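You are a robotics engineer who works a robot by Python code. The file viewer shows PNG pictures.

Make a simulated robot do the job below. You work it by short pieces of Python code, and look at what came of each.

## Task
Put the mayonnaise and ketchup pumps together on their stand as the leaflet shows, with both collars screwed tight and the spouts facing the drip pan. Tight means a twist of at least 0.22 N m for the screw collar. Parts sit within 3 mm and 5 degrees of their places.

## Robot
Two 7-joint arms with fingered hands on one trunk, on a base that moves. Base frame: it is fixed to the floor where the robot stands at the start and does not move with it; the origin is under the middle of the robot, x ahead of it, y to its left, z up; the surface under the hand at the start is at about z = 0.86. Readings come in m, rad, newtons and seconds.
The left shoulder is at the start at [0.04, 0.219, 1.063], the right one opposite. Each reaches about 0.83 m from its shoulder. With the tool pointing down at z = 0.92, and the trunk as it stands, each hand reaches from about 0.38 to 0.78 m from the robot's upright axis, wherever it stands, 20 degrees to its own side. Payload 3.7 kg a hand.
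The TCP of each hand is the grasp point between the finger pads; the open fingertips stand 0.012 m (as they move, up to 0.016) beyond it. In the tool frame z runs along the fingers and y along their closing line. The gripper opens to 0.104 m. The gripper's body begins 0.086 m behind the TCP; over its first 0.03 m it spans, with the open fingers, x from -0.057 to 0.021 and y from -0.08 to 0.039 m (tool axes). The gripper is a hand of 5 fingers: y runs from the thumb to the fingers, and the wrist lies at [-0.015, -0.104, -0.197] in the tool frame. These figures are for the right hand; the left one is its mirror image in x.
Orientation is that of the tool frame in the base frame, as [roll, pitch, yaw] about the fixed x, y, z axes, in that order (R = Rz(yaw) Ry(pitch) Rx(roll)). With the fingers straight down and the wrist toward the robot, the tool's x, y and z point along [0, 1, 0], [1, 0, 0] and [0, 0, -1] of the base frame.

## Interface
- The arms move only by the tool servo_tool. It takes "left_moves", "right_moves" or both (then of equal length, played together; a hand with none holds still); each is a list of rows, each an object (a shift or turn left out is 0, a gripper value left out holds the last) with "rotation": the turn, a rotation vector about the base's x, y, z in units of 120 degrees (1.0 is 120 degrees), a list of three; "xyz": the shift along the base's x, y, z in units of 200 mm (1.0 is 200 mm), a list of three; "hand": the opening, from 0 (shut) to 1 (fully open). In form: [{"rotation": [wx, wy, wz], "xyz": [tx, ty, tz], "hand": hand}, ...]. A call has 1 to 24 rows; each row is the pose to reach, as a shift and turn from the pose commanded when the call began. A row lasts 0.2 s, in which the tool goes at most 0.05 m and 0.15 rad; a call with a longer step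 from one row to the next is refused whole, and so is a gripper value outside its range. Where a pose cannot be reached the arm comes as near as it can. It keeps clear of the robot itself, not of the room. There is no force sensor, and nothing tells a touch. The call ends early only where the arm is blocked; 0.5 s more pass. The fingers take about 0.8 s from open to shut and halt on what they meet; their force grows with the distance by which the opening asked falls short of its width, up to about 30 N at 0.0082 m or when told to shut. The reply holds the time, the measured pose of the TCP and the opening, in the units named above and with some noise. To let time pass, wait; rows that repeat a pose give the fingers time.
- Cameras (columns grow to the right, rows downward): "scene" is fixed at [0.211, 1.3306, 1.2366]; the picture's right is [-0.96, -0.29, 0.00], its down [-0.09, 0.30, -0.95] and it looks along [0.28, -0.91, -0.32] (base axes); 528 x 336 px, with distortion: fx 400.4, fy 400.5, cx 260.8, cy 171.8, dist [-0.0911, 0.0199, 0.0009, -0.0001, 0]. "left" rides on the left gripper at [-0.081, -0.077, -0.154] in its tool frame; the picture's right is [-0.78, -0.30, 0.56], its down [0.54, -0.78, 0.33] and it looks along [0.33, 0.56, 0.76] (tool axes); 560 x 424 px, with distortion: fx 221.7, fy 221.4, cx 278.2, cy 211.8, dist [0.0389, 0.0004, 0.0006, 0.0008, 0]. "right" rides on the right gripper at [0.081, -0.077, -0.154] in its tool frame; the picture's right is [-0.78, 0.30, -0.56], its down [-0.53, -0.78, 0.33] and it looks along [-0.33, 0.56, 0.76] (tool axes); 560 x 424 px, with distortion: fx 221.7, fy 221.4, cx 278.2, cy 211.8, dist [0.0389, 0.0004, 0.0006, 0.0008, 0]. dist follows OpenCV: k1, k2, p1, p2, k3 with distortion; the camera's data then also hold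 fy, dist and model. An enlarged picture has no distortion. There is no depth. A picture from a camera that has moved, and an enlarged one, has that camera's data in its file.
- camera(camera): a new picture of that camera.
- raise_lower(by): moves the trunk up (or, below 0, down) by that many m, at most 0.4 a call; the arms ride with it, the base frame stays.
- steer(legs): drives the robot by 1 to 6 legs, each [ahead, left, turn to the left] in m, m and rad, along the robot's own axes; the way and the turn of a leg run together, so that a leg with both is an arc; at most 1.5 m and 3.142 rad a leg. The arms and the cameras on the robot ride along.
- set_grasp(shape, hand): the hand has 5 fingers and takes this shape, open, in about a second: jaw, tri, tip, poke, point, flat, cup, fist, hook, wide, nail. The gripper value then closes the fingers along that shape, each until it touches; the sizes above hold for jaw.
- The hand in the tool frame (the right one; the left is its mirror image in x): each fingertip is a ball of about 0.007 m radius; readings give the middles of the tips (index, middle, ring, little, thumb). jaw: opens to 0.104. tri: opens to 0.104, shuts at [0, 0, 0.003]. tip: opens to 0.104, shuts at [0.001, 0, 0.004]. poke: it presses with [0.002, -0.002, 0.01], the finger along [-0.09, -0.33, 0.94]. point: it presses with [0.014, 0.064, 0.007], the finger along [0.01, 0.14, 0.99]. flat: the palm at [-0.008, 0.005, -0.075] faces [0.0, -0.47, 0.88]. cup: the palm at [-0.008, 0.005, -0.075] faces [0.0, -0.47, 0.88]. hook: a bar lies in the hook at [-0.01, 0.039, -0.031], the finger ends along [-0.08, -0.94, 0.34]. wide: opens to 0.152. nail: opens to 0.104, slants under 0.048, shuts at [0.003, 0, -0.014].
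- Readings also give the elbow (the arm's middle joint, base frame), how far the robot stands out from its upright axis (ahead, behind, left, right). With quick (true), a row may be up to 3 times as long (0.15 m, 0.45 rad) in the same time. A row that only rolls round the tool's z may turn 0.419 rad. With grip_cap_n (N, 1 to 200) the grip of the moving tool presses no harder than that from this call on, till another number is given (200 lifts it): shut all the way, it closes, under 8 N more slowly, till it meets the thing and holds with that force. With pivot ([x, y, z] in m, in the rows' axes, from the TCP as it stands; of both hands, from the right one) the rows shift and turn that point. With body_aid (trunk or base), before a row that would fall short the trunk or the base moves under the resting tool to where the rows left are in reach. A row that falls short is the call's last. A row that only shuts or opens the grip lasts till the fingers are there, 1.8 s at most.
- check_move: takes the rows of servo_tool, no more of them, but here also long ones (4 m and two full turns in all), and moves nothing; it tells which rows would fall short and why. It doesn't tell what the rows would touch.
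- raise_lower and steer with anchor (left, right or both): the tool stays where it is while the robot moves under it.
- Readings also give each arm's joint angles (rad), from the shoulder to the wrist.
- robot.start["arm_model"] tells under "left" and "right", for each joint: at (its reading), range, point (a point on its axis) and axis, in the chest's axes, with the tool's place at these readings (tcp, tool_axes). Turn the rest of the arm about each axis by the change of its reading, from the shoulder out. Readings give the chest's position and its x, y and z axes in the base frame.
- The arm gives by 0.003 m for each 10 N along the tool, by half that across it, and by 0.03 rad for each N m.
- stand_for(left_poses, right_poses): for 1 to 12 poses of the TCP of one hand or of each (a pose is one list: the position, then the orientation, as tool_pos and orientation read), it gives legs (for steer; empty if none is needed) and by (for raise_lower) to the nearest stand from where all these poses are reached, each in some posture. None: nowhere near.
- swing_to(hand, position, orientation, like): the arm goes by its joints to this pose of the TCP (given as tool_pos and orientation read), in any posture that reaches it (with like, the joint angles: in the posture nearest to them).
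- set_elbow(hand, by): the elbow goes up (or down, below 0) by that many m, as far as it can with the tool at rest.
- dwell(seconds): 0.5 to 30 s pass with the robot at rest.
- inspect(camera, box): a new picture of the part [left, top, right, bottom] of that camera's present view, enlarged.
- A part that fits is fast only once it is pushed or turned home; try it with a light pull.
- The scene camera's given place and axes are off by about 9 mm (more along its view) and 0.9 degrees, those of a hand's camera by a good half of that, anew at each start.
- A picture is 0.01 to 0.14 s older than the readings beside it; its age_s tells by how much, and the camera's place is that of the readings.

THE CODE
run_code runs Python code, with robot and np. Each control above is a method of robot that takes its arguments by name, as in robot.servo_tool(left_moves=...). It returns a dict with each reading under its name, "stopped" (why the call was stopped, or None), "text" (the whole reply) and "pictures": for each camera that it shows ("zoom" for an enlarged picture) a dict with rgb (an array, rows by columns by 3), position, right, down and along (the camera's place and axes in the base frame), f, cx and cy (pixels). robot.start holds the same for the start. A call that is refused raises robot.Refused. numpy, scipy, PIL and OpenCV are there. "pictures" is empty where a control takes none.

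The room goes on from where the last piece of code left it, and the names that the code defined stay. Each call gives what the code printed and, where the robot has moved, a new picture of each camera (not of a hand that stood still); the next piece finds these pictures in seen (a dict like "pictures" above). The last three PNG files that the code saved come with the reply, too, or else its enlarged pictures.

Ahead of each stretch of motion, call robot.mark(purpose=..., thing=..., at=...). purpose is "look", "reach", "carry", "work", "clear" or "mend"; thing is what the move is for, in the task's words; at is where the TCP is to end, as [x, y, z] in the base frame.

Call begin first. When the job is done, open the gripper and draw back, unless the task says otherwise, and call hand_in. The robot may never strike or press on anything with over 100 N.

Request:
begin()

```text
The code runs in /workdir/runs/start0.
time: 0.0
left_tool_pos: [0.3627, 0.4745, 1.1758]
left_orientation: [3.14, 0.001, 1.573]
left_width: 0.1037
left_shape: jaw
left_fingertips: [[-0.0062, 0.0584, 0.0031], [0.0104, 0.0593, 0.0042], [0.0275, 0.0603, 0.0001], [0.0438, 0.0567, -0.0189], [-0.0001, -0.0589, 0.0019]]
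left_joint angles: [0.293, 2.033, 0.297, 1.545, 2.005, -1.496, 0.108]
left_elbow: [0.0158, 0.4991, 1.2103]
right_tool_pos: [0.4234, 0.0463, 1.1693]
right_orientation: [3.141, 0.002, 1.57]
right_width: 0.1036
right_shape: jaw
right_fingertips: [[0.0056, 0.0573, 0.0029], [-0.0107, 0.0598, 0.0037], [-0.0279, 0.0589, 0.0002], [-0.0428, 0.0564, -0.0188], [-0.0003, -0.0588, 0.0018]]
right_joint angles: [2.22, 0.138, -1.332, 1.466, -1.592, 1.81, -1.815]
right_elbow: [0.289, -0.2424, 1.2575]
trunk travel left (down, up): [-0.3, 0.171]
robot x, y, heading: [0.0004, -0.0013, -0.004]
stands out: [0.5, 0.399, 0.57, 0.306]
chest position: [0.0013, 0.0023, 1.0628]
chest axes: [[1.0, 0.0, -0.0006], [0.0, 1.0, -0.0022], [0.0006, 0.0022, 1.0]]
at 0 s; pictures: scene, right, left
```

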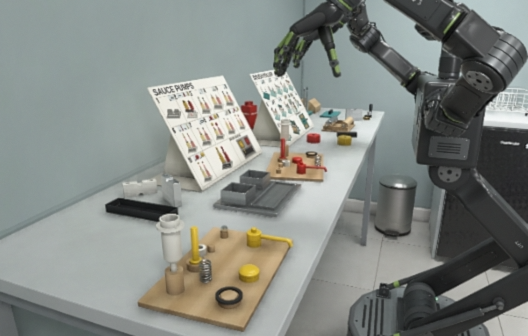

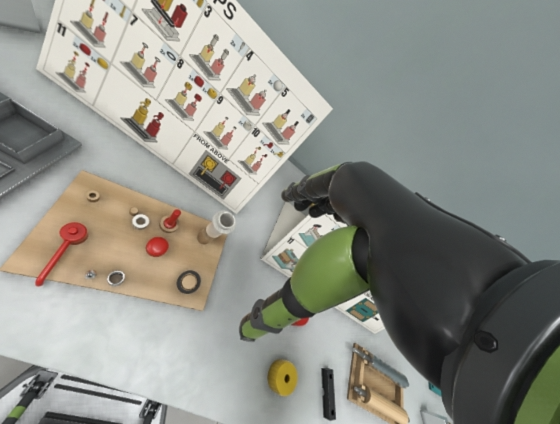

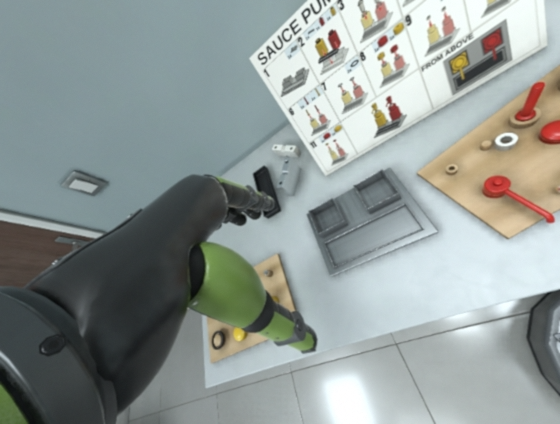

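```python
import numpy as np
from PIL import Image
print(robot.start.keys())
for k,v in robot.start['pictures'].items(): print(k,{a:b for a,b in v.items() if a!='rgb'})
r=robot.inspect(camera='scene',box=[140,70,270,200])
print(r['text'])
print({a:b for a,b in r['pictures']['zoom'].items() if a!='rgb'}, r['pictures']['zoom']['rgb'].shape)
r=robot.inspect(camera='left',box=[245,0,555,180])
r=robot.inspect(camera='right',box=[30,0,340,220])
```

```text
dict_keys(['stopped', 'text', 'time', 'left_tool_pos', 'left_orientation', 'left_width', 'left_shape', 'left_fingertips', 'left_joint angles', 'left_elbow', 'right_tool_pos', 'right_orientation', 'right_width', 'right_shape', 'right_fingertips', 'right_joint angles', 'right_elbow', 'trunk travel left (down, up)', 'robot x, y, heading', 'stands out', 'chest position', 'chest axes', 'pictures', 'arm_model'])
scene {'position': array([0.211 , 1.3306, 1.2366]), 'right': array([-0.9562, -0.2928,  0.    ]), 'down': array([-0.0925,  0.3019, -0.9488]), 'along': array([ 0.2778, -0.9072, -0.3158]), 'f': 400.4, 'cx': 260.8, 'cy': 171.8, 'fy': 400.5, 'dist': array([-0.0911,  0.0199,  0.0009, -0.0001,  0.    ]), 'model': 'radial', 'age_s': 0.109}
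right {'position': array([0.3466, 0.1269, 1.3224]), 'right': array([ 0.2965, -0.7752,  0.5579]), 'down': array([-0.7767, -0.5356, -0.3314]), 'along': array([ 0.5556, -0.3352, -0.7609]), 'f': 221.7, 'cx': 278.2, 'cy': 211.8, 'fy': 221.4, 'dist': array([0.0389, 0.0004, 0.0006, 0.0008, 0.    ]), 'model': 'radial', 'age_s': 0.094}
left {'position': array([0.2855, 0.3931, 1.3301]), 'right': array([-0.295, -0.777, -0.556]), 'down': array([-0.7776,  0.5334, -0.3329]), 'along': array([ 0.5553,  0.3342, -0.7616]), 'f': 221.7, 'cx': 278.2, 'cy': 211.8, 'fy': 221.4, 'dist': array([0.0389, 0.0004, 0.0006, 0.0008, 0.    ]), 'model': 'radial', 'age_s': 0.097}
2.54 times; it has an f, cx and cy of its own
{'position': array([0.211 , 1.3306, 1.2366]), 'right': array([-0.9562, -0.2928,  0.    ]), 'down': array([-0.0925,  0.3019, -0.9488]), 'along': array([ 0.2778, -0.9072, -0.3158]), 'f': 1017.9, 'cx': 407.9, 'cy': 262.5, 'age_s': 0.109} (335, 528, 3)
at 0 s; pictures: 002_zoom.png, 003_zoom.png, 004_zoom.png
```

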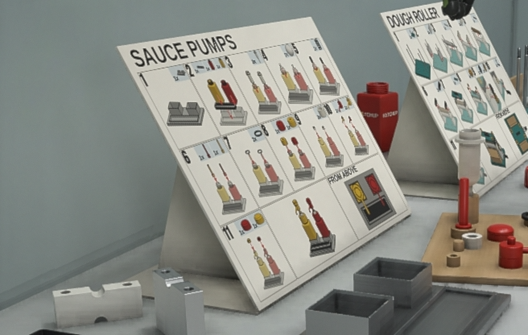

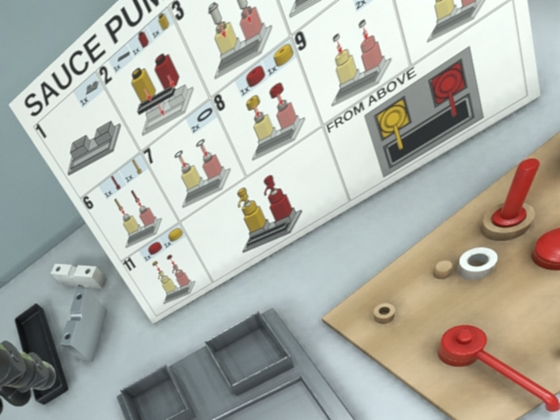

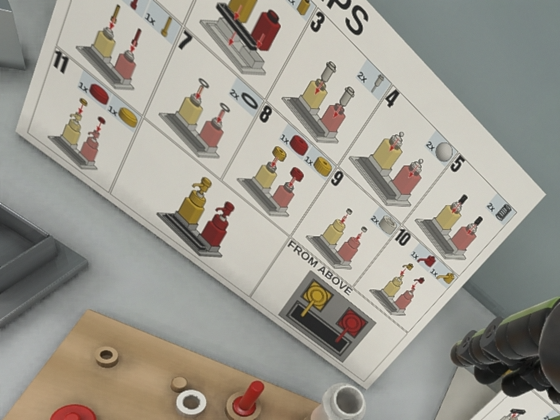

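```python
import cv2, os
def zoom(cam,box):
    return robot.inspect(camera=cam,box=box)['pictures']['zoom']
def save(img,name,s=1):
    im=Image.fromarray(np.asarray(img).astype(np.uint8))
    if s!=1: im=im.resize((int(im.width*s),int(im.height*s)),Image.LANCZOS)
    im.save(name)
a=zoom('left',[270,25,365,97]); b=zoom('left',[335,0,430,72]); c=zoom('left',[290,85,385,165])
save(a['rgb'],'a.png',1.5);save(b['rgb'],'b.png',1.5);save(c['rgb'],'c.png',1.5)
print(a['f'],b['f'])
```

```text
1326.9 1344.1
at 0 s; pictures: a.png, b.png, c.png
```

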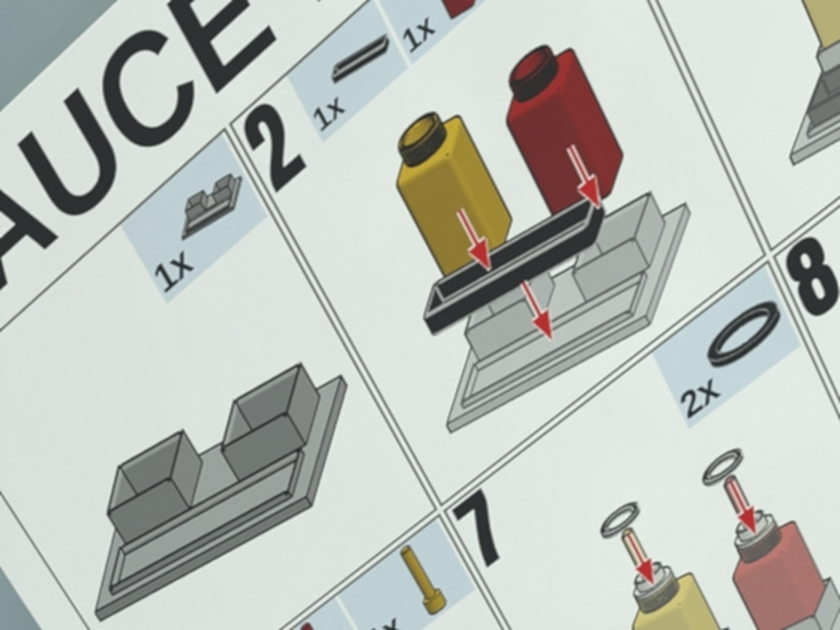

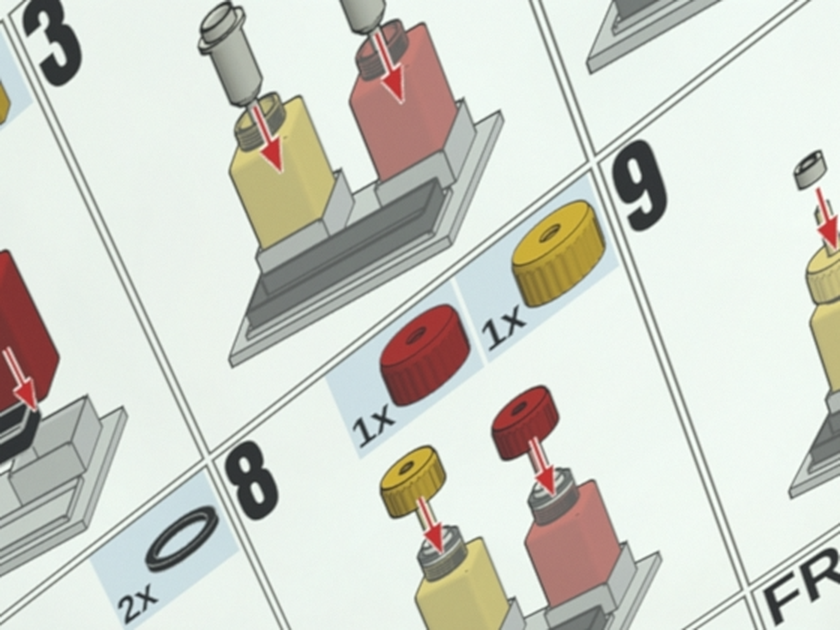

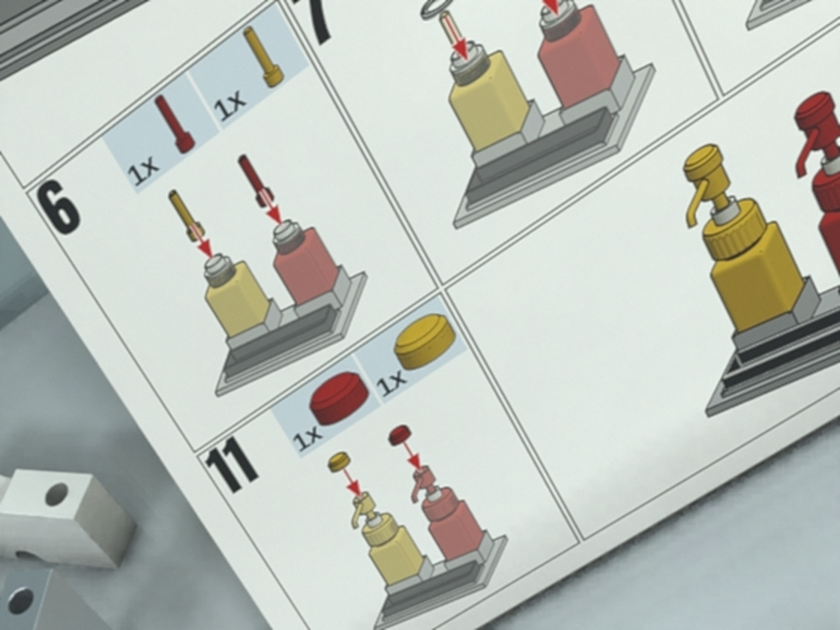

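```python
a=zoom('right',[195,30,290,110]); b=zoom('right',[245,75,340,150]); c=zoom('right',[185,95,290,200])
save(a['rgb'],'a.png',1.5);save(b['rgb'],'b.png',1.5);save(c['rgb'],'c.png',1.5)
```

```text
at 0 s; pictures: a.png, b.png, c.png
```

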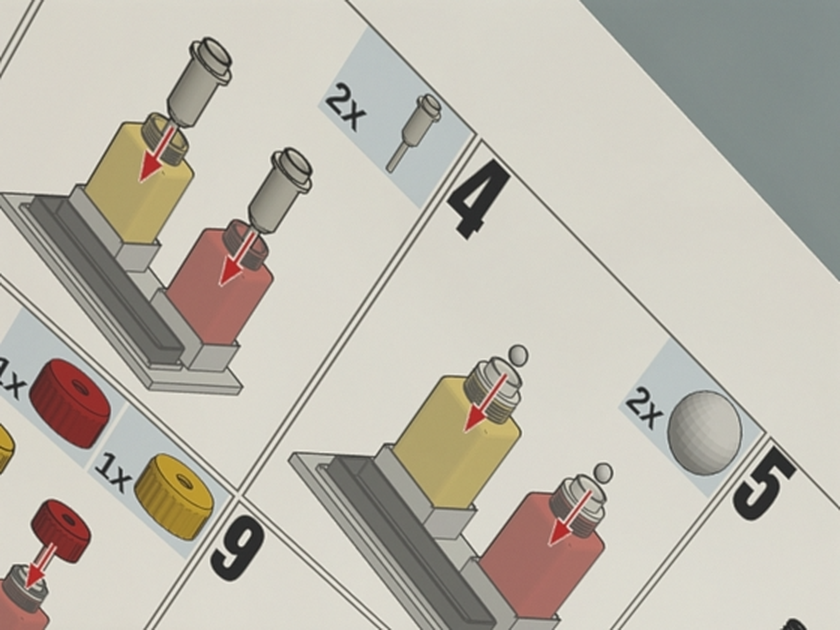

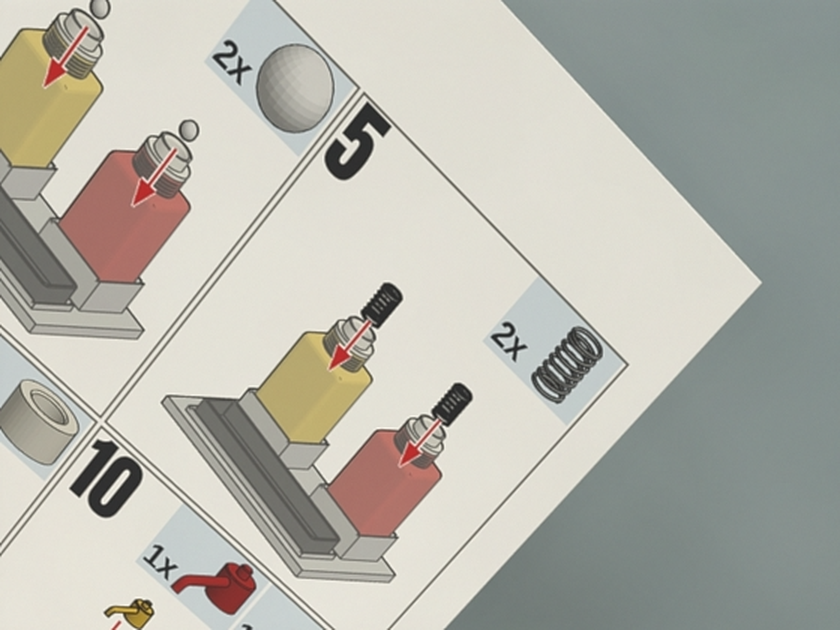

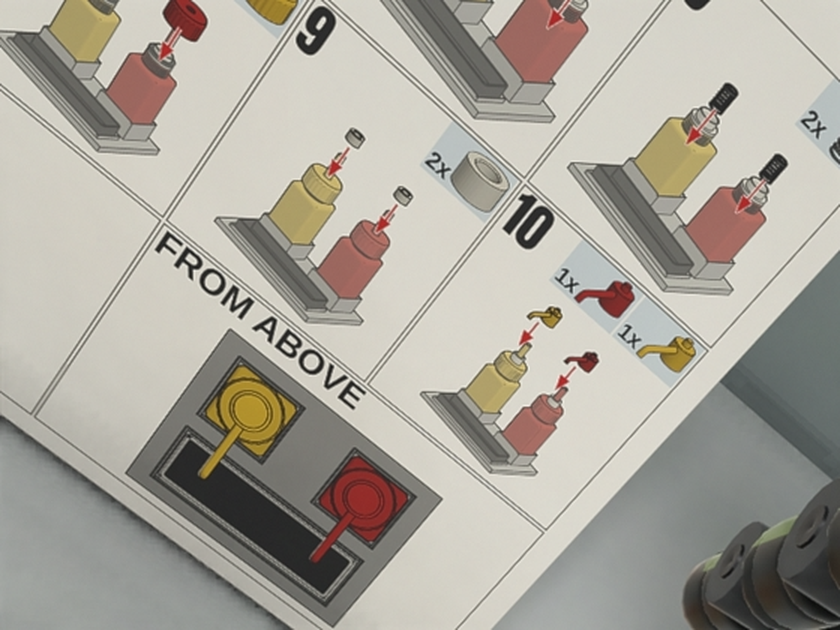

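```python
a=zoom('scene',[130,205,305,335]); b=zoom('scene',[235,90,385,190]); c=zoom('right',[0,160,250,320])
save(a['rgb'],'a.png',2);save(b['rgb'],'b.png',2);save(c['rgb'],'c.png',2)
```

```text
at 0 s; pictures: a.png, b.png, c.png
```

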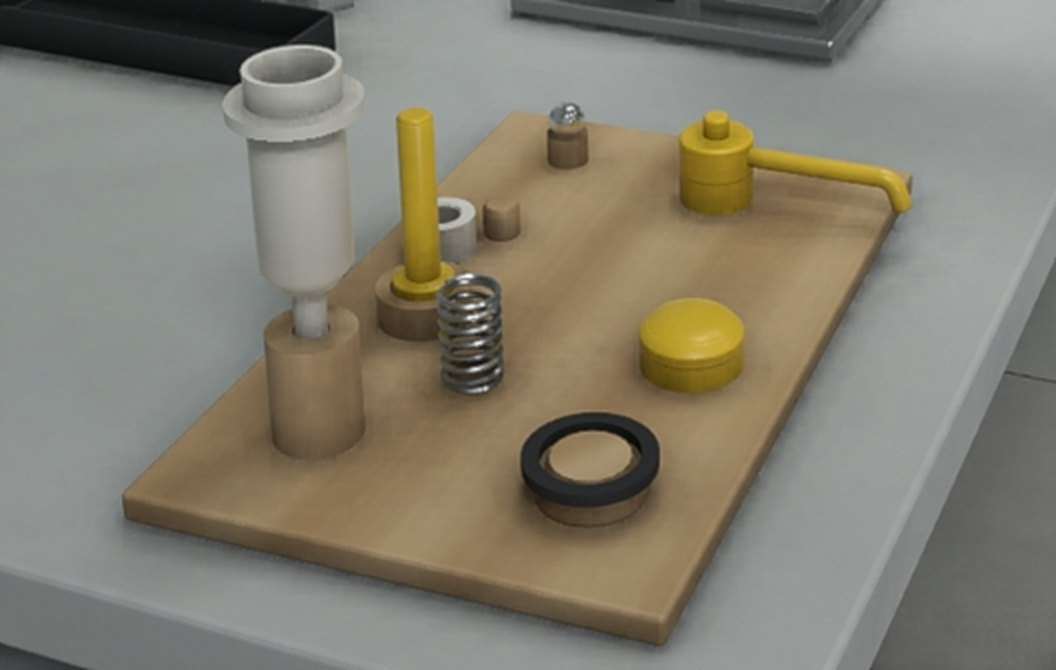

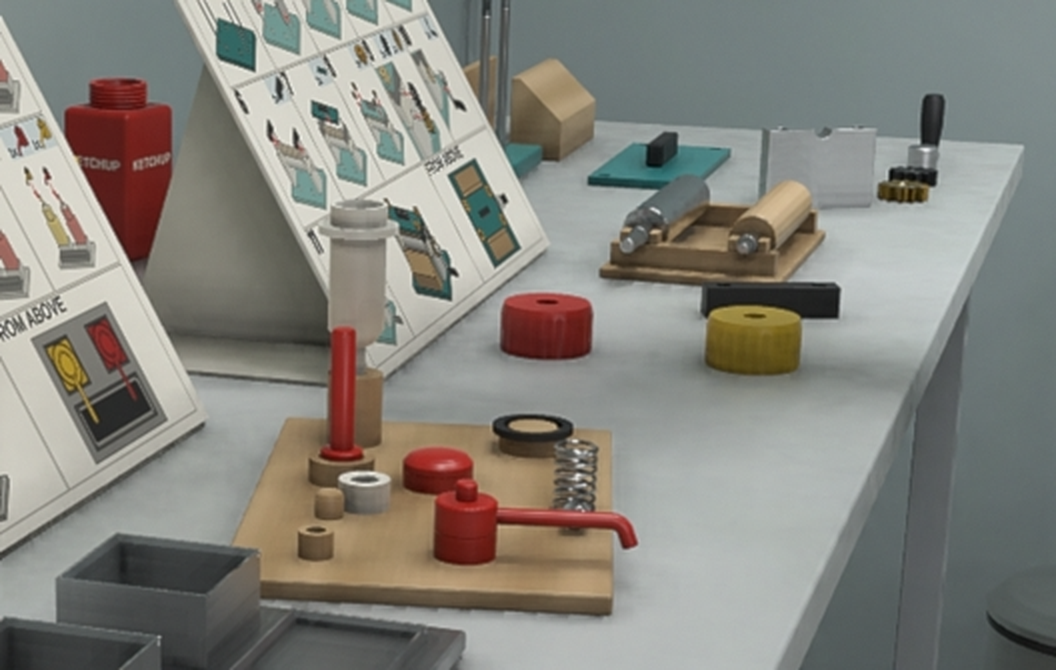

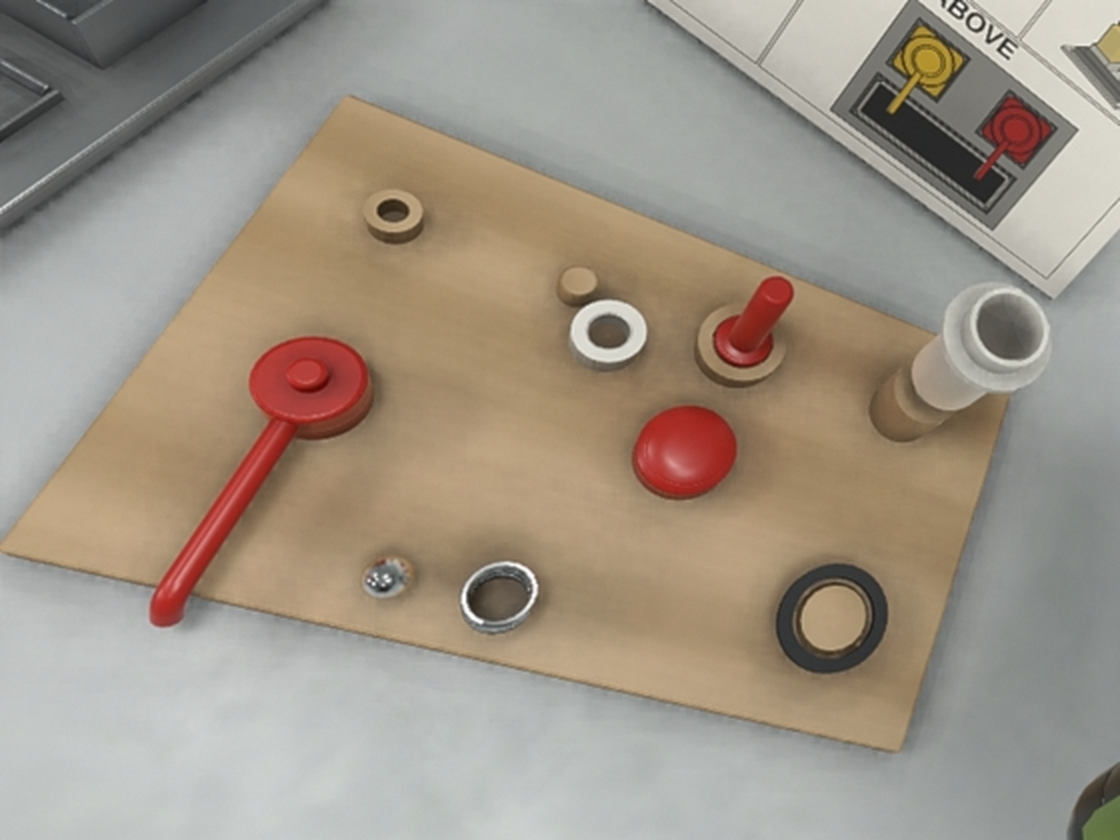

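```python
a=zoom('scene',[90,150,310,240]); b=zoom('scene',[205,70,295,150]); c=zoom('right',[230,130,470,424])
save(a['rgb'],'a.png',2);save(b['rgb'],'b.png',2);save(c['rgb'],'c.png',2)
```

```text
at 0 s; pictures: a.png, b.png, c.png
```

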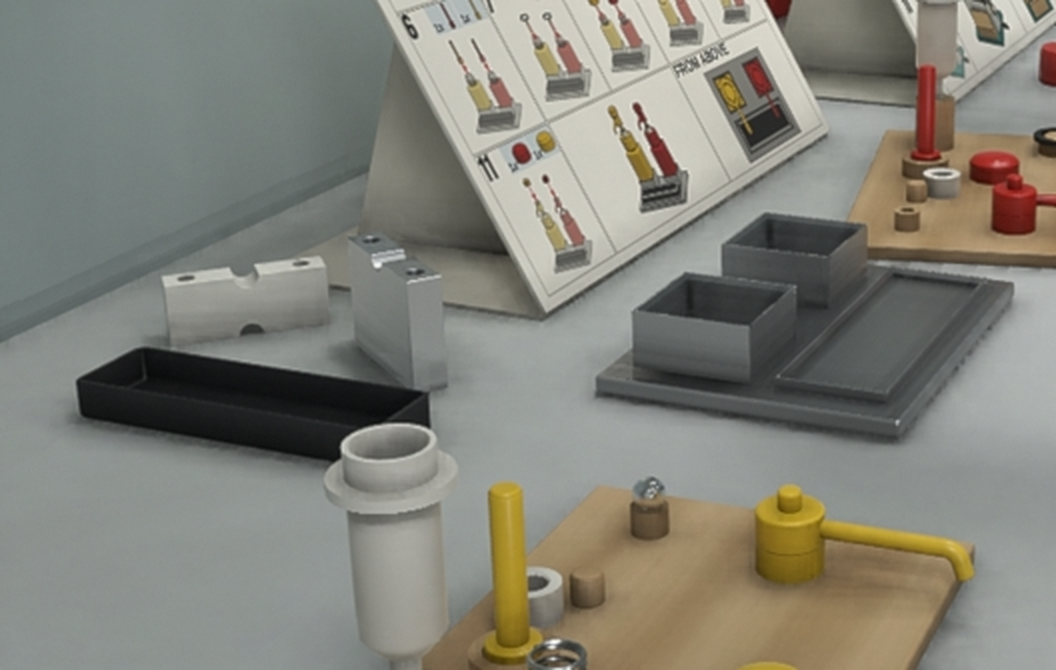

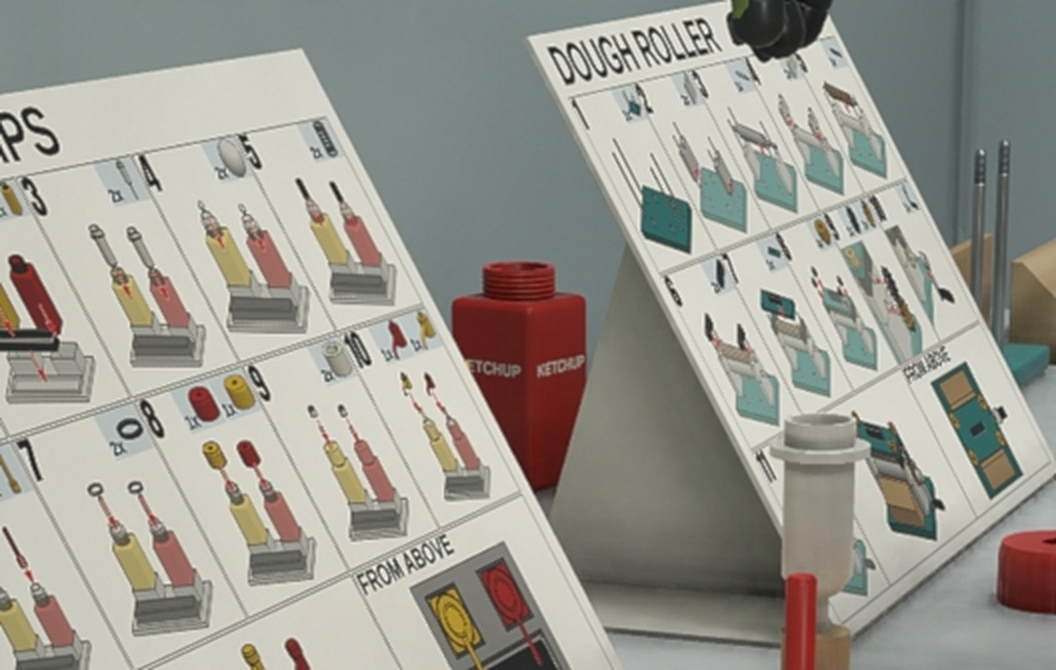

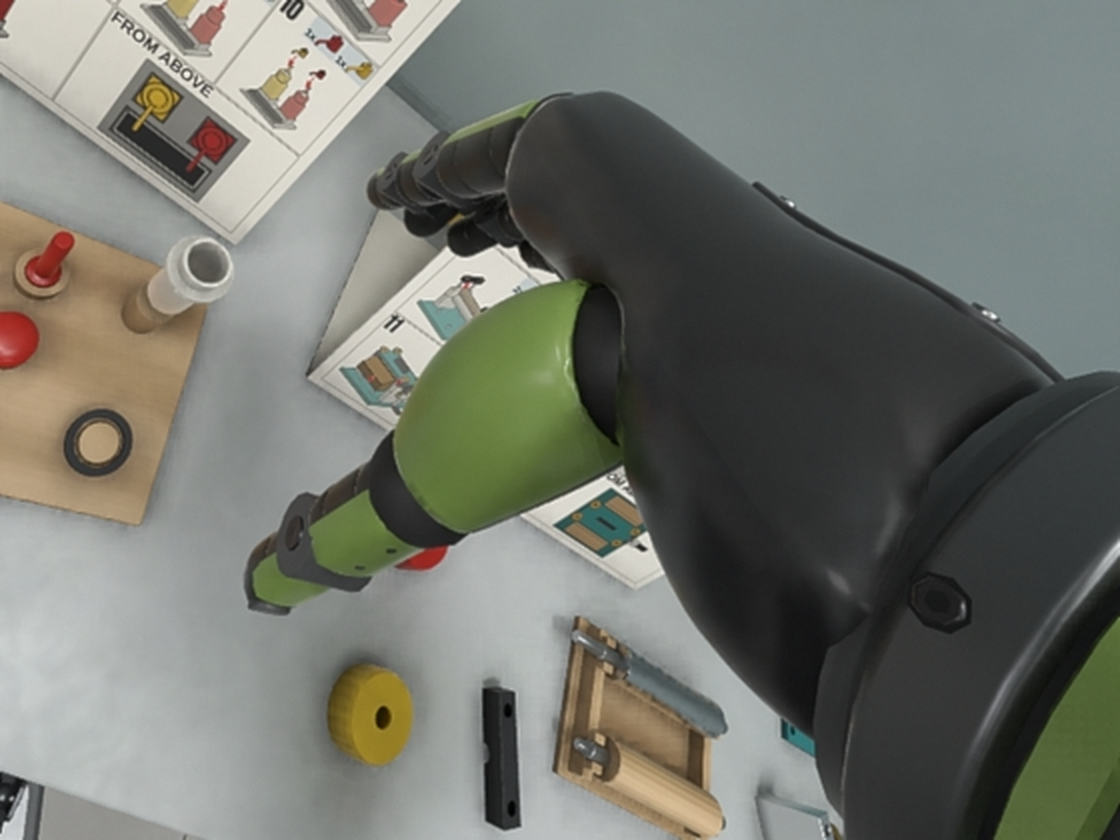

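```python
for k,n in zip(['scene','left','right'],'abc'):
    p=robot.camera(camera=k)['pictures'][k]
    save(p['rgb'],n+'.png',2.2)
print(robot.start['arm_model'])
```

```text
{'left': {'at': [0.29339, 2.03313, 0.29653, 1.54462, 2.00469, -1.49662, 0.10804], 'range': [[-1.15192, 2.96706], [-0.40143, 2.56563], [-2.56563, 2.56563], [0.03491, 2.51327], [-2.86234, 2.86234], [-2.00713, 2.00713], [-3.00197, 3.00197]], 'point': [[0.0394, 0.1483, 0.0009], [0.0394, 0.2168, 0.0011], [0.0271, 0.3019, 0.0419], [0.0152, 0.4978, 0.1477], [0.0905, 0.5056, 0.2064], [0.257, 0.4841, 0.3135], [0.2901, 0.4843, 0.2696]], 'axis': [[0.0, -1.0, -0.0022], [0.9571, -0.0006, 0.2897], [0.1292, -0.8941, -0.4288], [0.5276, 0.4281, -0.7337], [-0.8359, 0.108, -0.5381], [-0.0846, -0.9941, -0.0681], [-0.6028, -0.0033, 0.7979]], 'slides': [False, False, False, False, False, False, False], 'tcp': [0.3617, 0.4699, 0.1163], 'tool_axes': [[-0.0014, 1.0, 0.0031], [1.0, 0.0014, 0.0012], [0.0012, 0.0031, -1.0]]}, 'right': {'at': [2.22023, 0.13771, -1.33099, 1.4659, -1.59244, 1.80938, -1.81479], 'range': [[-1.15192, 2.96706], [-0.40143, 2.56563], [-2.56563, 2.56563], [0.03491, 2.51327], [-2.86234, 2.86234], [-2.00713, 2.00713], [-3.00197, 3.00197]], 'point': [[0.0394, -0.153, 0.0003], [0.0394, -0.2215, 0.0001], [0.1144, -0.2347, 0.0571], [0.2888, -0.2462, 0.1956], [0.3088, -0.1627, 0.2382], [0.3178, 0.0248, 0.3045], [0.3509, 0.0249, 0.2606]], 'axis': [[0.0, -1.0, -0.0022], [0.6052, 0.0018, -0.796], [0.7885, -0.1386, 0.5992], [-0.6139, -0.237, 0.753], [0.0451, 0.9418, 0.3332], [-0.7747, 0.2436, -0.5836], [0.6022, 0.0027, -0.7983]], 'slides': [False, False, False, False, False, False, False], 'tcp': [0.4223, 0.0404, 0.1074], 'tool_axes': [[0.0, 1.0, 0.0034], [1.0, 0.0, 0.0005], [0.0005, 0.0034, -1.0]]}}
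at 0 s; pictures: a.png, b.png, c.png
```

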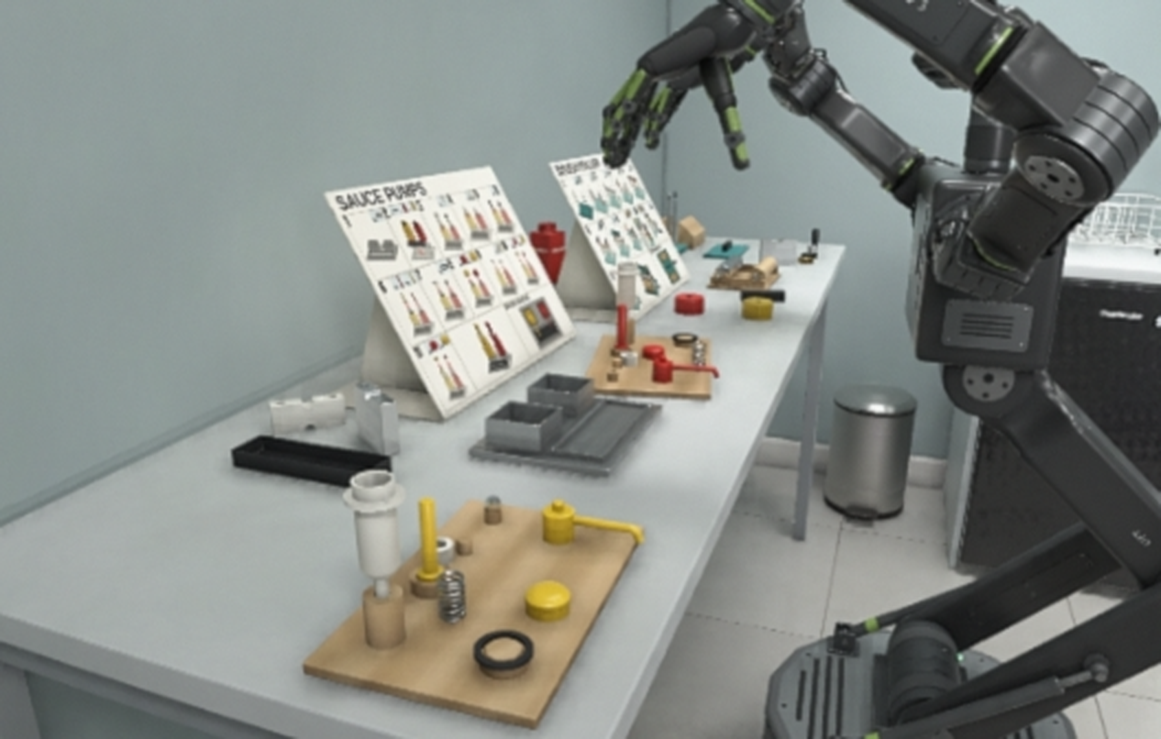

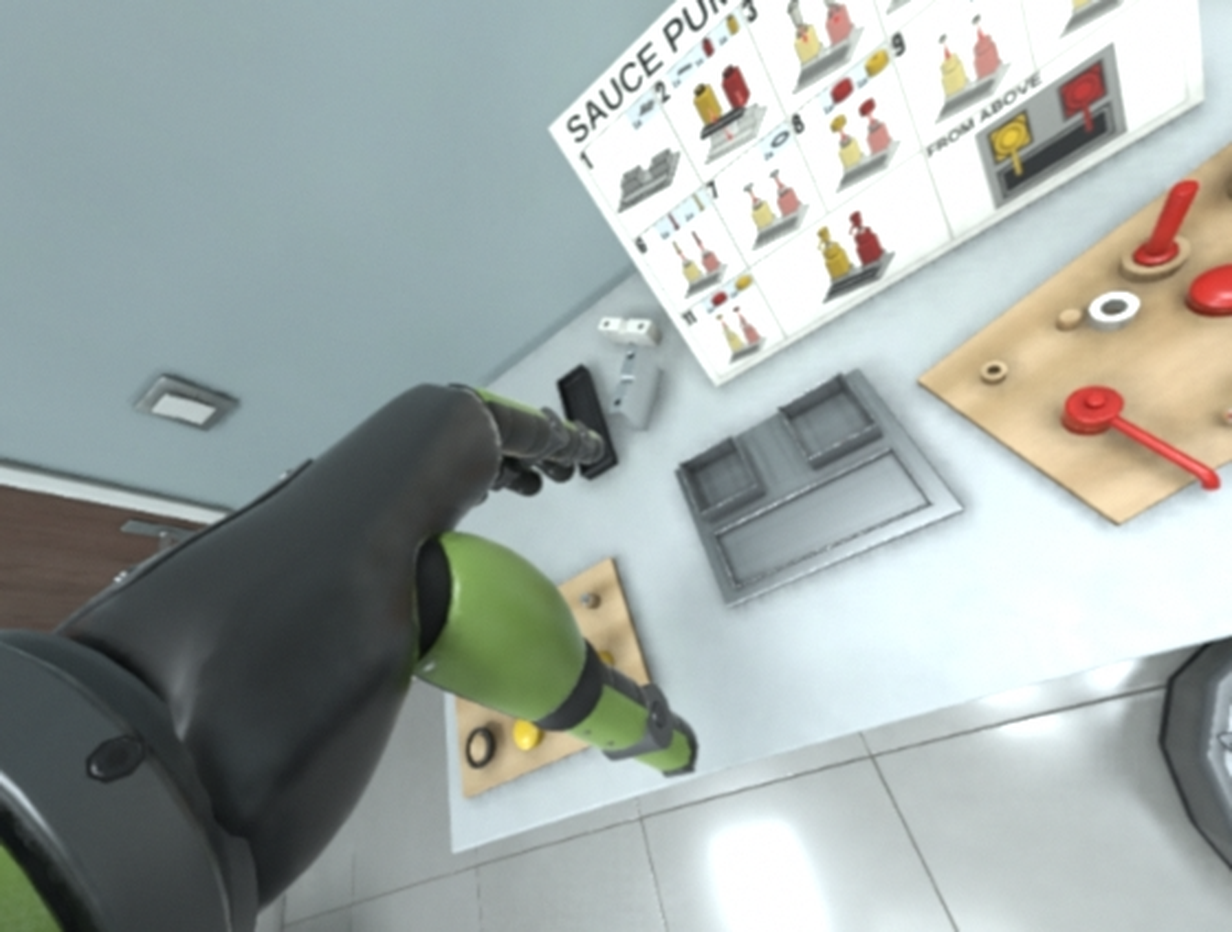

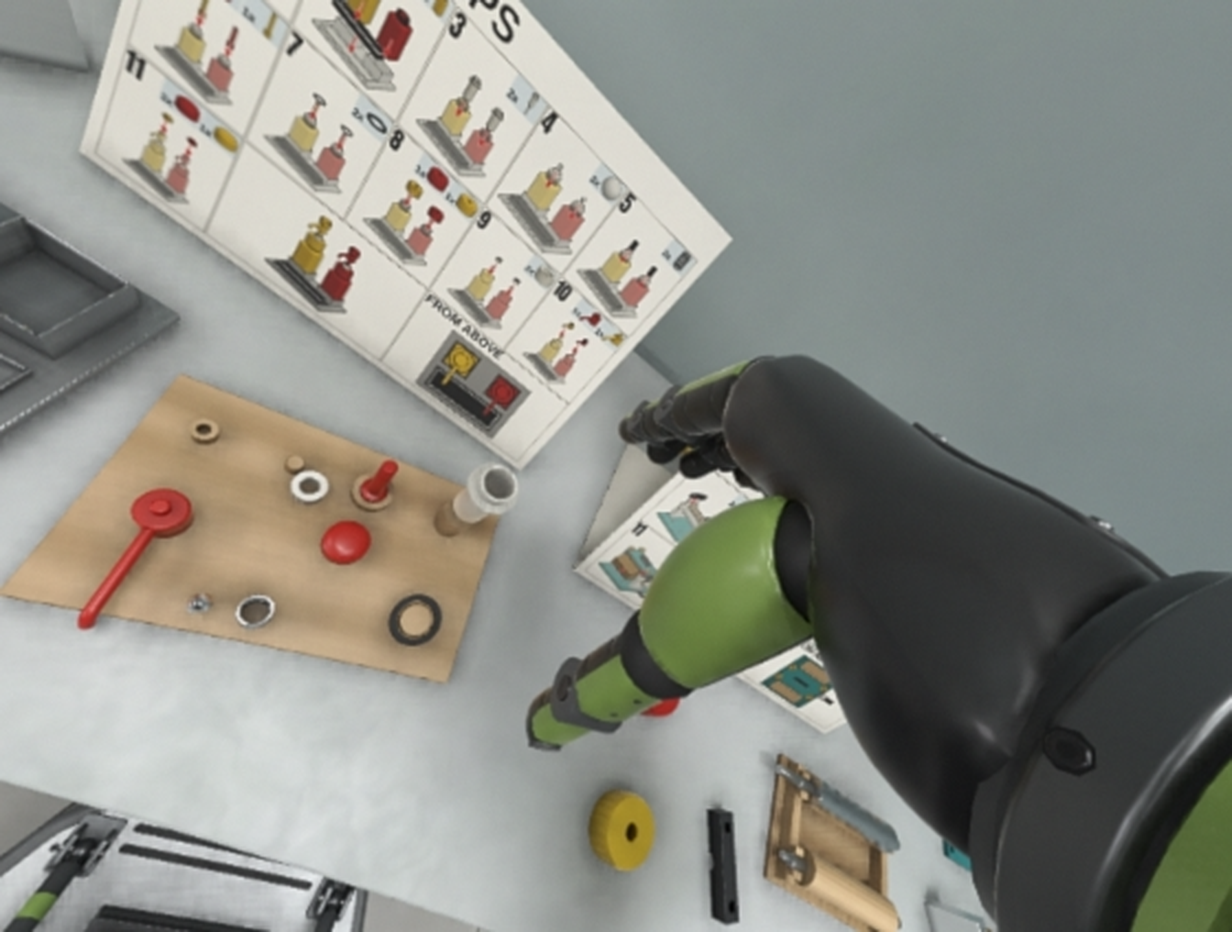

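```python
a=zoom('right',[275,160,365,230]); save(a['rgb'],'a.png',1.5)
b=zoom('scene',[225,85,300,145]); save(b['rgb'],'b.png',2)
from scipy.spatial.transform import Rotation as Rot
def ray(p,u,v):
    if 'dist' in p and p.get('dist') is not None:
        K=np.array([[p['f'],0,p['cx']],[0,p.get('fy',p['f']),p['cy']],[0,0,1.]])
        xy=cv2.undistortPoints(np.array([[[u,v]]],float),K,np.array(p['dist'],float))[0,0]
    else: xy=np.array([(u-p['cx'])/p['f'],(v-p['cy'])/p['f']])
    d=p['along']+xy[0]*p['right']+xy[1]*p['down']
    return np.array(p['position']),d/np.linalg.norm(d)
def onz(p,u,v,z):
    o,d=ray(p,u,v); return o+d*(z-o[2])/d[2]
def proj(p,X):
    X=np.atleast_2d(X)-p['position']
    c=np.stack([X@p['right'],X@p['down'],X@p['along']],1)
    x=c[:,0]/c[:,2];y=c[:,1]/c[:,2]
    if 'dist' in p and p.get('dist') is not None:
        k1,k2,p1,p2,k3=p['dist'];r2=x*x+y*y;g=1+k1*r2+k2*r2*r2+k3*r2**3
        x,y=x*g+2*p1*x*y+p2*(r2+2*x*x),y*g+p1*(r2+2*y*y)+2*p2*x*y
    return np.stack([p['cx']+p['f']*x,p['cy']+p.get('fy',p['f'])*y],1)
def tri(rays):
    A=np.zeros((3,3));b=np.zeros(3)
    for o,d in rays:
        M=np.eye(3)-np.outer(d,d);A+=M;b+=M@o
    X=np.linalg.solve(A,b)
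    return X,[float(np.linalg.norm(np.cross(X-o,d))) for o,d in rays]
np.set_printoptions(precision=4,suppress=True,linewidth=150)
P0=robot.start['pictures']
S,L,R=P0['scene'],P0['left'],P0['right']
s=2.2
def pp(u,v): return ((u+.5)/s-.5,(v+.5)/s-.5)
# leaflet corners, board corners
for nm,pts in {'leaf bl':[(S,443,417),(L,717,385),(R,81,153)],'leaf br':[(S,575,334),(L,1203,100),(R,521,469)],'leaf tl':[(S,325,192),(L,549,129)],'leaf tr':[(S,490,167),(R,732,240)],
  'rb1':[(S,586,388),(L,919,383),(R,182,376)],'rb2':[(S,711,392),(L,1119,522),(R,2,596)],'rb3':[(S,711,339),(R,447,683)],'dough bl':[(S,638,322),(R,573,569)],'dough br':[(S,691,276),(R,828,731)],
  'stand fl':[(S,608,467),(L,728,605)],'stand fr':[(S,662,404),(L,962,509)],'stand br':[(L,857,369),(R,180,318)],'ycollar':[(S,758,300),(R,630,831)]}.items():
    print(nm,tri([ray(p,*pp(u,v)) for p,u,v in pts]))
```

```text
leaf bl (array([0.6407, 0.4435, 0.8637]), [0.004617022233690436, 0.005876570723873789, 0.004427050219375497])
leaf br (array([0.6079, 0.0207, 0.8572]), [0.0030097111935146383, 0.008058397565445508, 0.005363310338914013])
leaf tl (array([0.7934, 0.4252, 1.1213]), [0.0007167830804579963, 0.0007167830804576688])
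leaf tr (array([0.757 , 0.0108, 1.1205]), [0.004264853412208595, 0.00426485341220872])
rb1 (array([0.5138, 0.2903, 0.8641]), [0.0009371894860405917, 0.00428802424278241, 0.004584461418920954])
rb2 (array([0.3502, 0.2629, 0.8649]), [0.004631480647192444, 0.004016352187918468, 0.0010382300890695024])
rb3 (array([ 0.3952, -0.0043,  0.8594]), [0.00010799567339836901, 0.00010799567339838886])
dough bl (array([ 0.535 , -0.076 ,  0.8602]), [0.005725539050888417, 0.005725539050888429])
dough br (array([ 0.5223, -0.518 ,  0.8518]), [0.00693717426169103, 0.006937174261690785])
stand fl (array([0.4146, 0.5357, 0.8676]), [0.004107386962113999, 0.004107386962114191])
stand fr (array([0.4011, 0.3282, 0.865 ]), [0.004284286994996857, 0.0042842869949969555])
stand br (array([0.5535, 0.3196, 0.8721]), [0.0019318695157786979, 0.0019318695157784541])
ycollar (array([ 0.3447, -0.213 ,  0.8788]), [0.0007248713309595242, 0.0007248713309596277])
at 0 s; pictures: a.png, b.png
```

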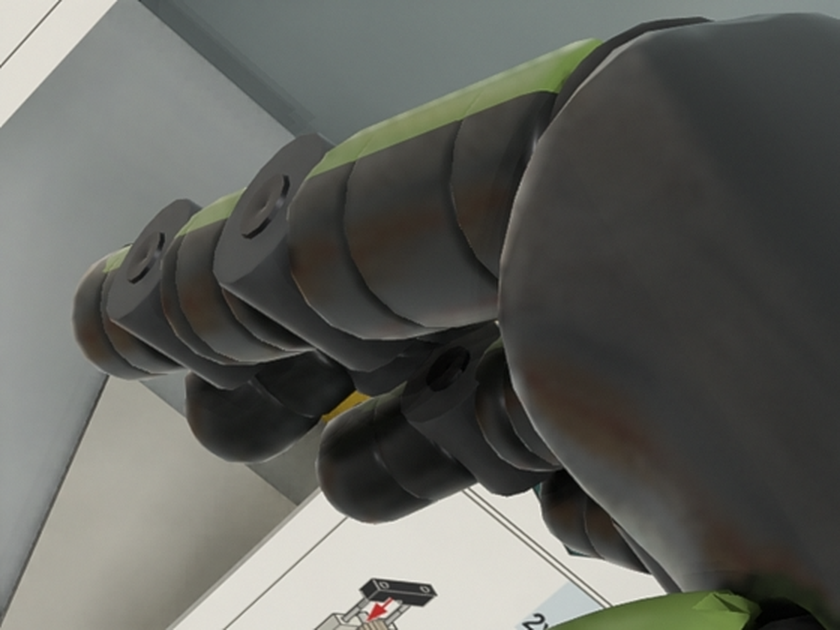

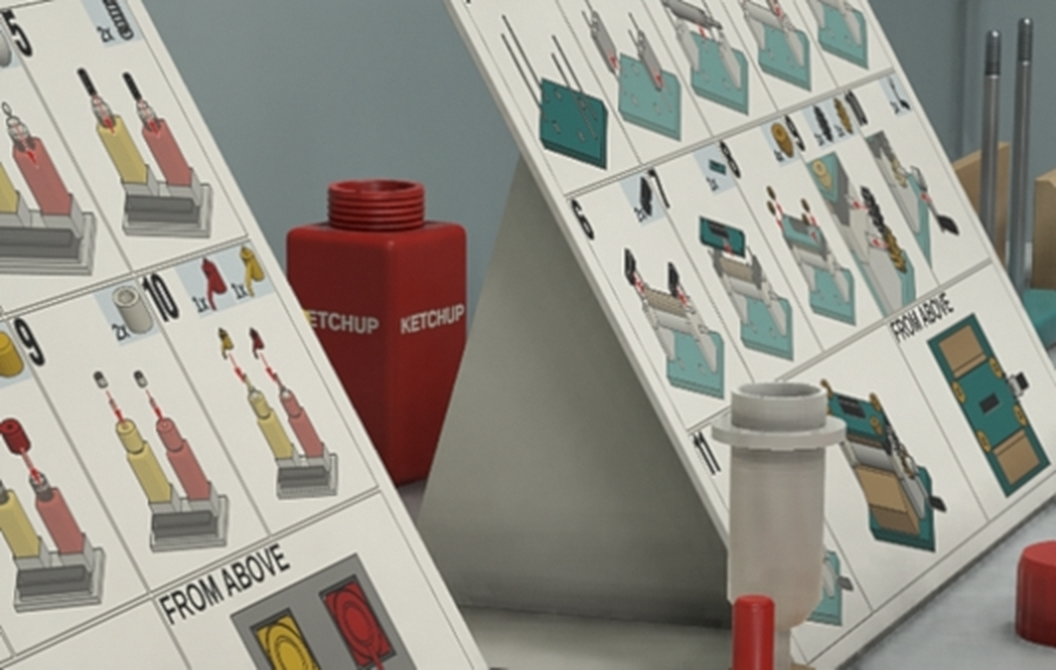

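```python
def z2(u,v,s): return ((u+.5)/s-.5,(v+.5)/s-.5)
print('ketchup bottom corner',onz(b,*z2(392,487,2),0.86))
K=onz(b,*z2(392,487,2),0.86)
def atdist(p,u,v,X):
    o,d=ray(p,u,v); t=np.dot((X-o)[:2],d[:2])/np.dot(d[:2],d[:2]); return o+t*d
for u,v in [(287,235),(467,235),(328,187),(424,187),(376,187),(385,240)]: print(u,v,atdist(b,*z2(u,v,2),K+np.array([0.01,-0.04,0])))
for z in (0.86,0.9,0.95,1.0): print('mayo',onz(a,*z2(345,405,1.5),z))
print('wall',onz(a,*z2(135,2,1.5),0.86),onz(a,*z2(290,130,1.5),0.86),onz(S,*pp(0,525),0.86),onz(S,*pp(355,360),.86))
print('dough back corner',onz(a,*z2(110,375,1.5),0.86))
print('table front',onz(S,*pp(625,738),.86),onz(S,*pp(845,247),.86),onz(R,*pp(0,780),.86),onz(R,*pp(500,930),.86),onz(L,*pp(453,851),.86),onz(L,*pp(1160,648),.86))
print('dough tl',onz(S,*pp(551,162),1.121),onz(S,*pp(633,150),1.121))
def topdown(p,x0,x1,y0,y1,z=0.86,res=0.001):
    xs=np.arange(x1,x0,-res);ys=np.arange(y1,y0,-res)
    X,Y=np.meshgrid(xs,ys,indexing='ij')
    P=np.stack([X.ravel(),Y.ravel(),np.full(X.size,z)],1)
    uv=proj(p,P).astype(np.float32).reshape(*X.shape,2)
    dd=((P-p['position'])@p['along']).reshape(X.shape)
    im=cv2.remap(np.asarray(p['rgb']),uv[...,0],uv[...,1],cv2.INTER_CUBIC)
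    im[dd<0.02]=0
    return im
ims=[topdown(p,0.2,0.95,-0.7,1.1,res=0.0015) for p in (S,L,R)]
for im in ims:
    for x in np.arange(0.2,0.96,0.1):
        r_=int((0.95-x)/0.0015); cv2.line(im,(0,r_),(im.shape[1],r_),(0,120,255),1); cv2.putText(im,'%.1f'%x,(2,r_-2),0,0.45,(255,0,0),1)
    for y in np.arange(-0.7,1.11,0.1):
        c_=int((1.1-y)/0.0015); cv2.line(im,(c_,0),(c_,im.shape[0]),(0,120,255),1); cv2.putText(im,'%.1f'%y,(c_+2,12),0,0.45,(255,0,0),1)
for im,n in zip(ims,'abc'): save(im,n+'.png')
```

```text
ketchup bottom corner [ 0.7642 -0.3163  0.86  ]
287 235 [ 0.816  -0.3412  0.9541]
467 235 [ 0.7479 -0.3647  0.9537]
328 187 [ 0.8004 -0.3471  0.9731]
424 187 [ 0.7642 -0.3596  0.9729]
376 187 [ 0.7824 -0.3536  0.973 ]
385 240 [ 0.7792 -0.3547  0.9518]
mayo [ 0.7789 -0.1743  0.86  ]
mayo [ 0.7415 -0.1483  0.9   ]
mayo [ 0.6947 -0.1157  0.95  ]
mayo [ 0.648  -0.0831  1.    ]
wall [ 0.8724 -0.045   0.86  ] [ 0.8712 -0.1196  0.86  ] [0.9263 0.8151 0.86  ] [0.8724 0.2602 0.86  ]
dough back corner [ 0.7281 -0.0861  0.86  ]
table front [0.3087 0.9057 0.86  ] [ 0.1995 -0.9486  0.86  ] [0.2721 0.1999 0.86  ] [ 0.2596 -0.1271  0.86  ] [0.3148 0.9482 0.86  ] [0.2746 0.2955 0.86  ]
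dough tl [ 0.6757 -0.0571  1.121 ] [ 0.6161 -0.3822  1.121 ]
at 0 s; pictures: a.png, b.png, c.png
```

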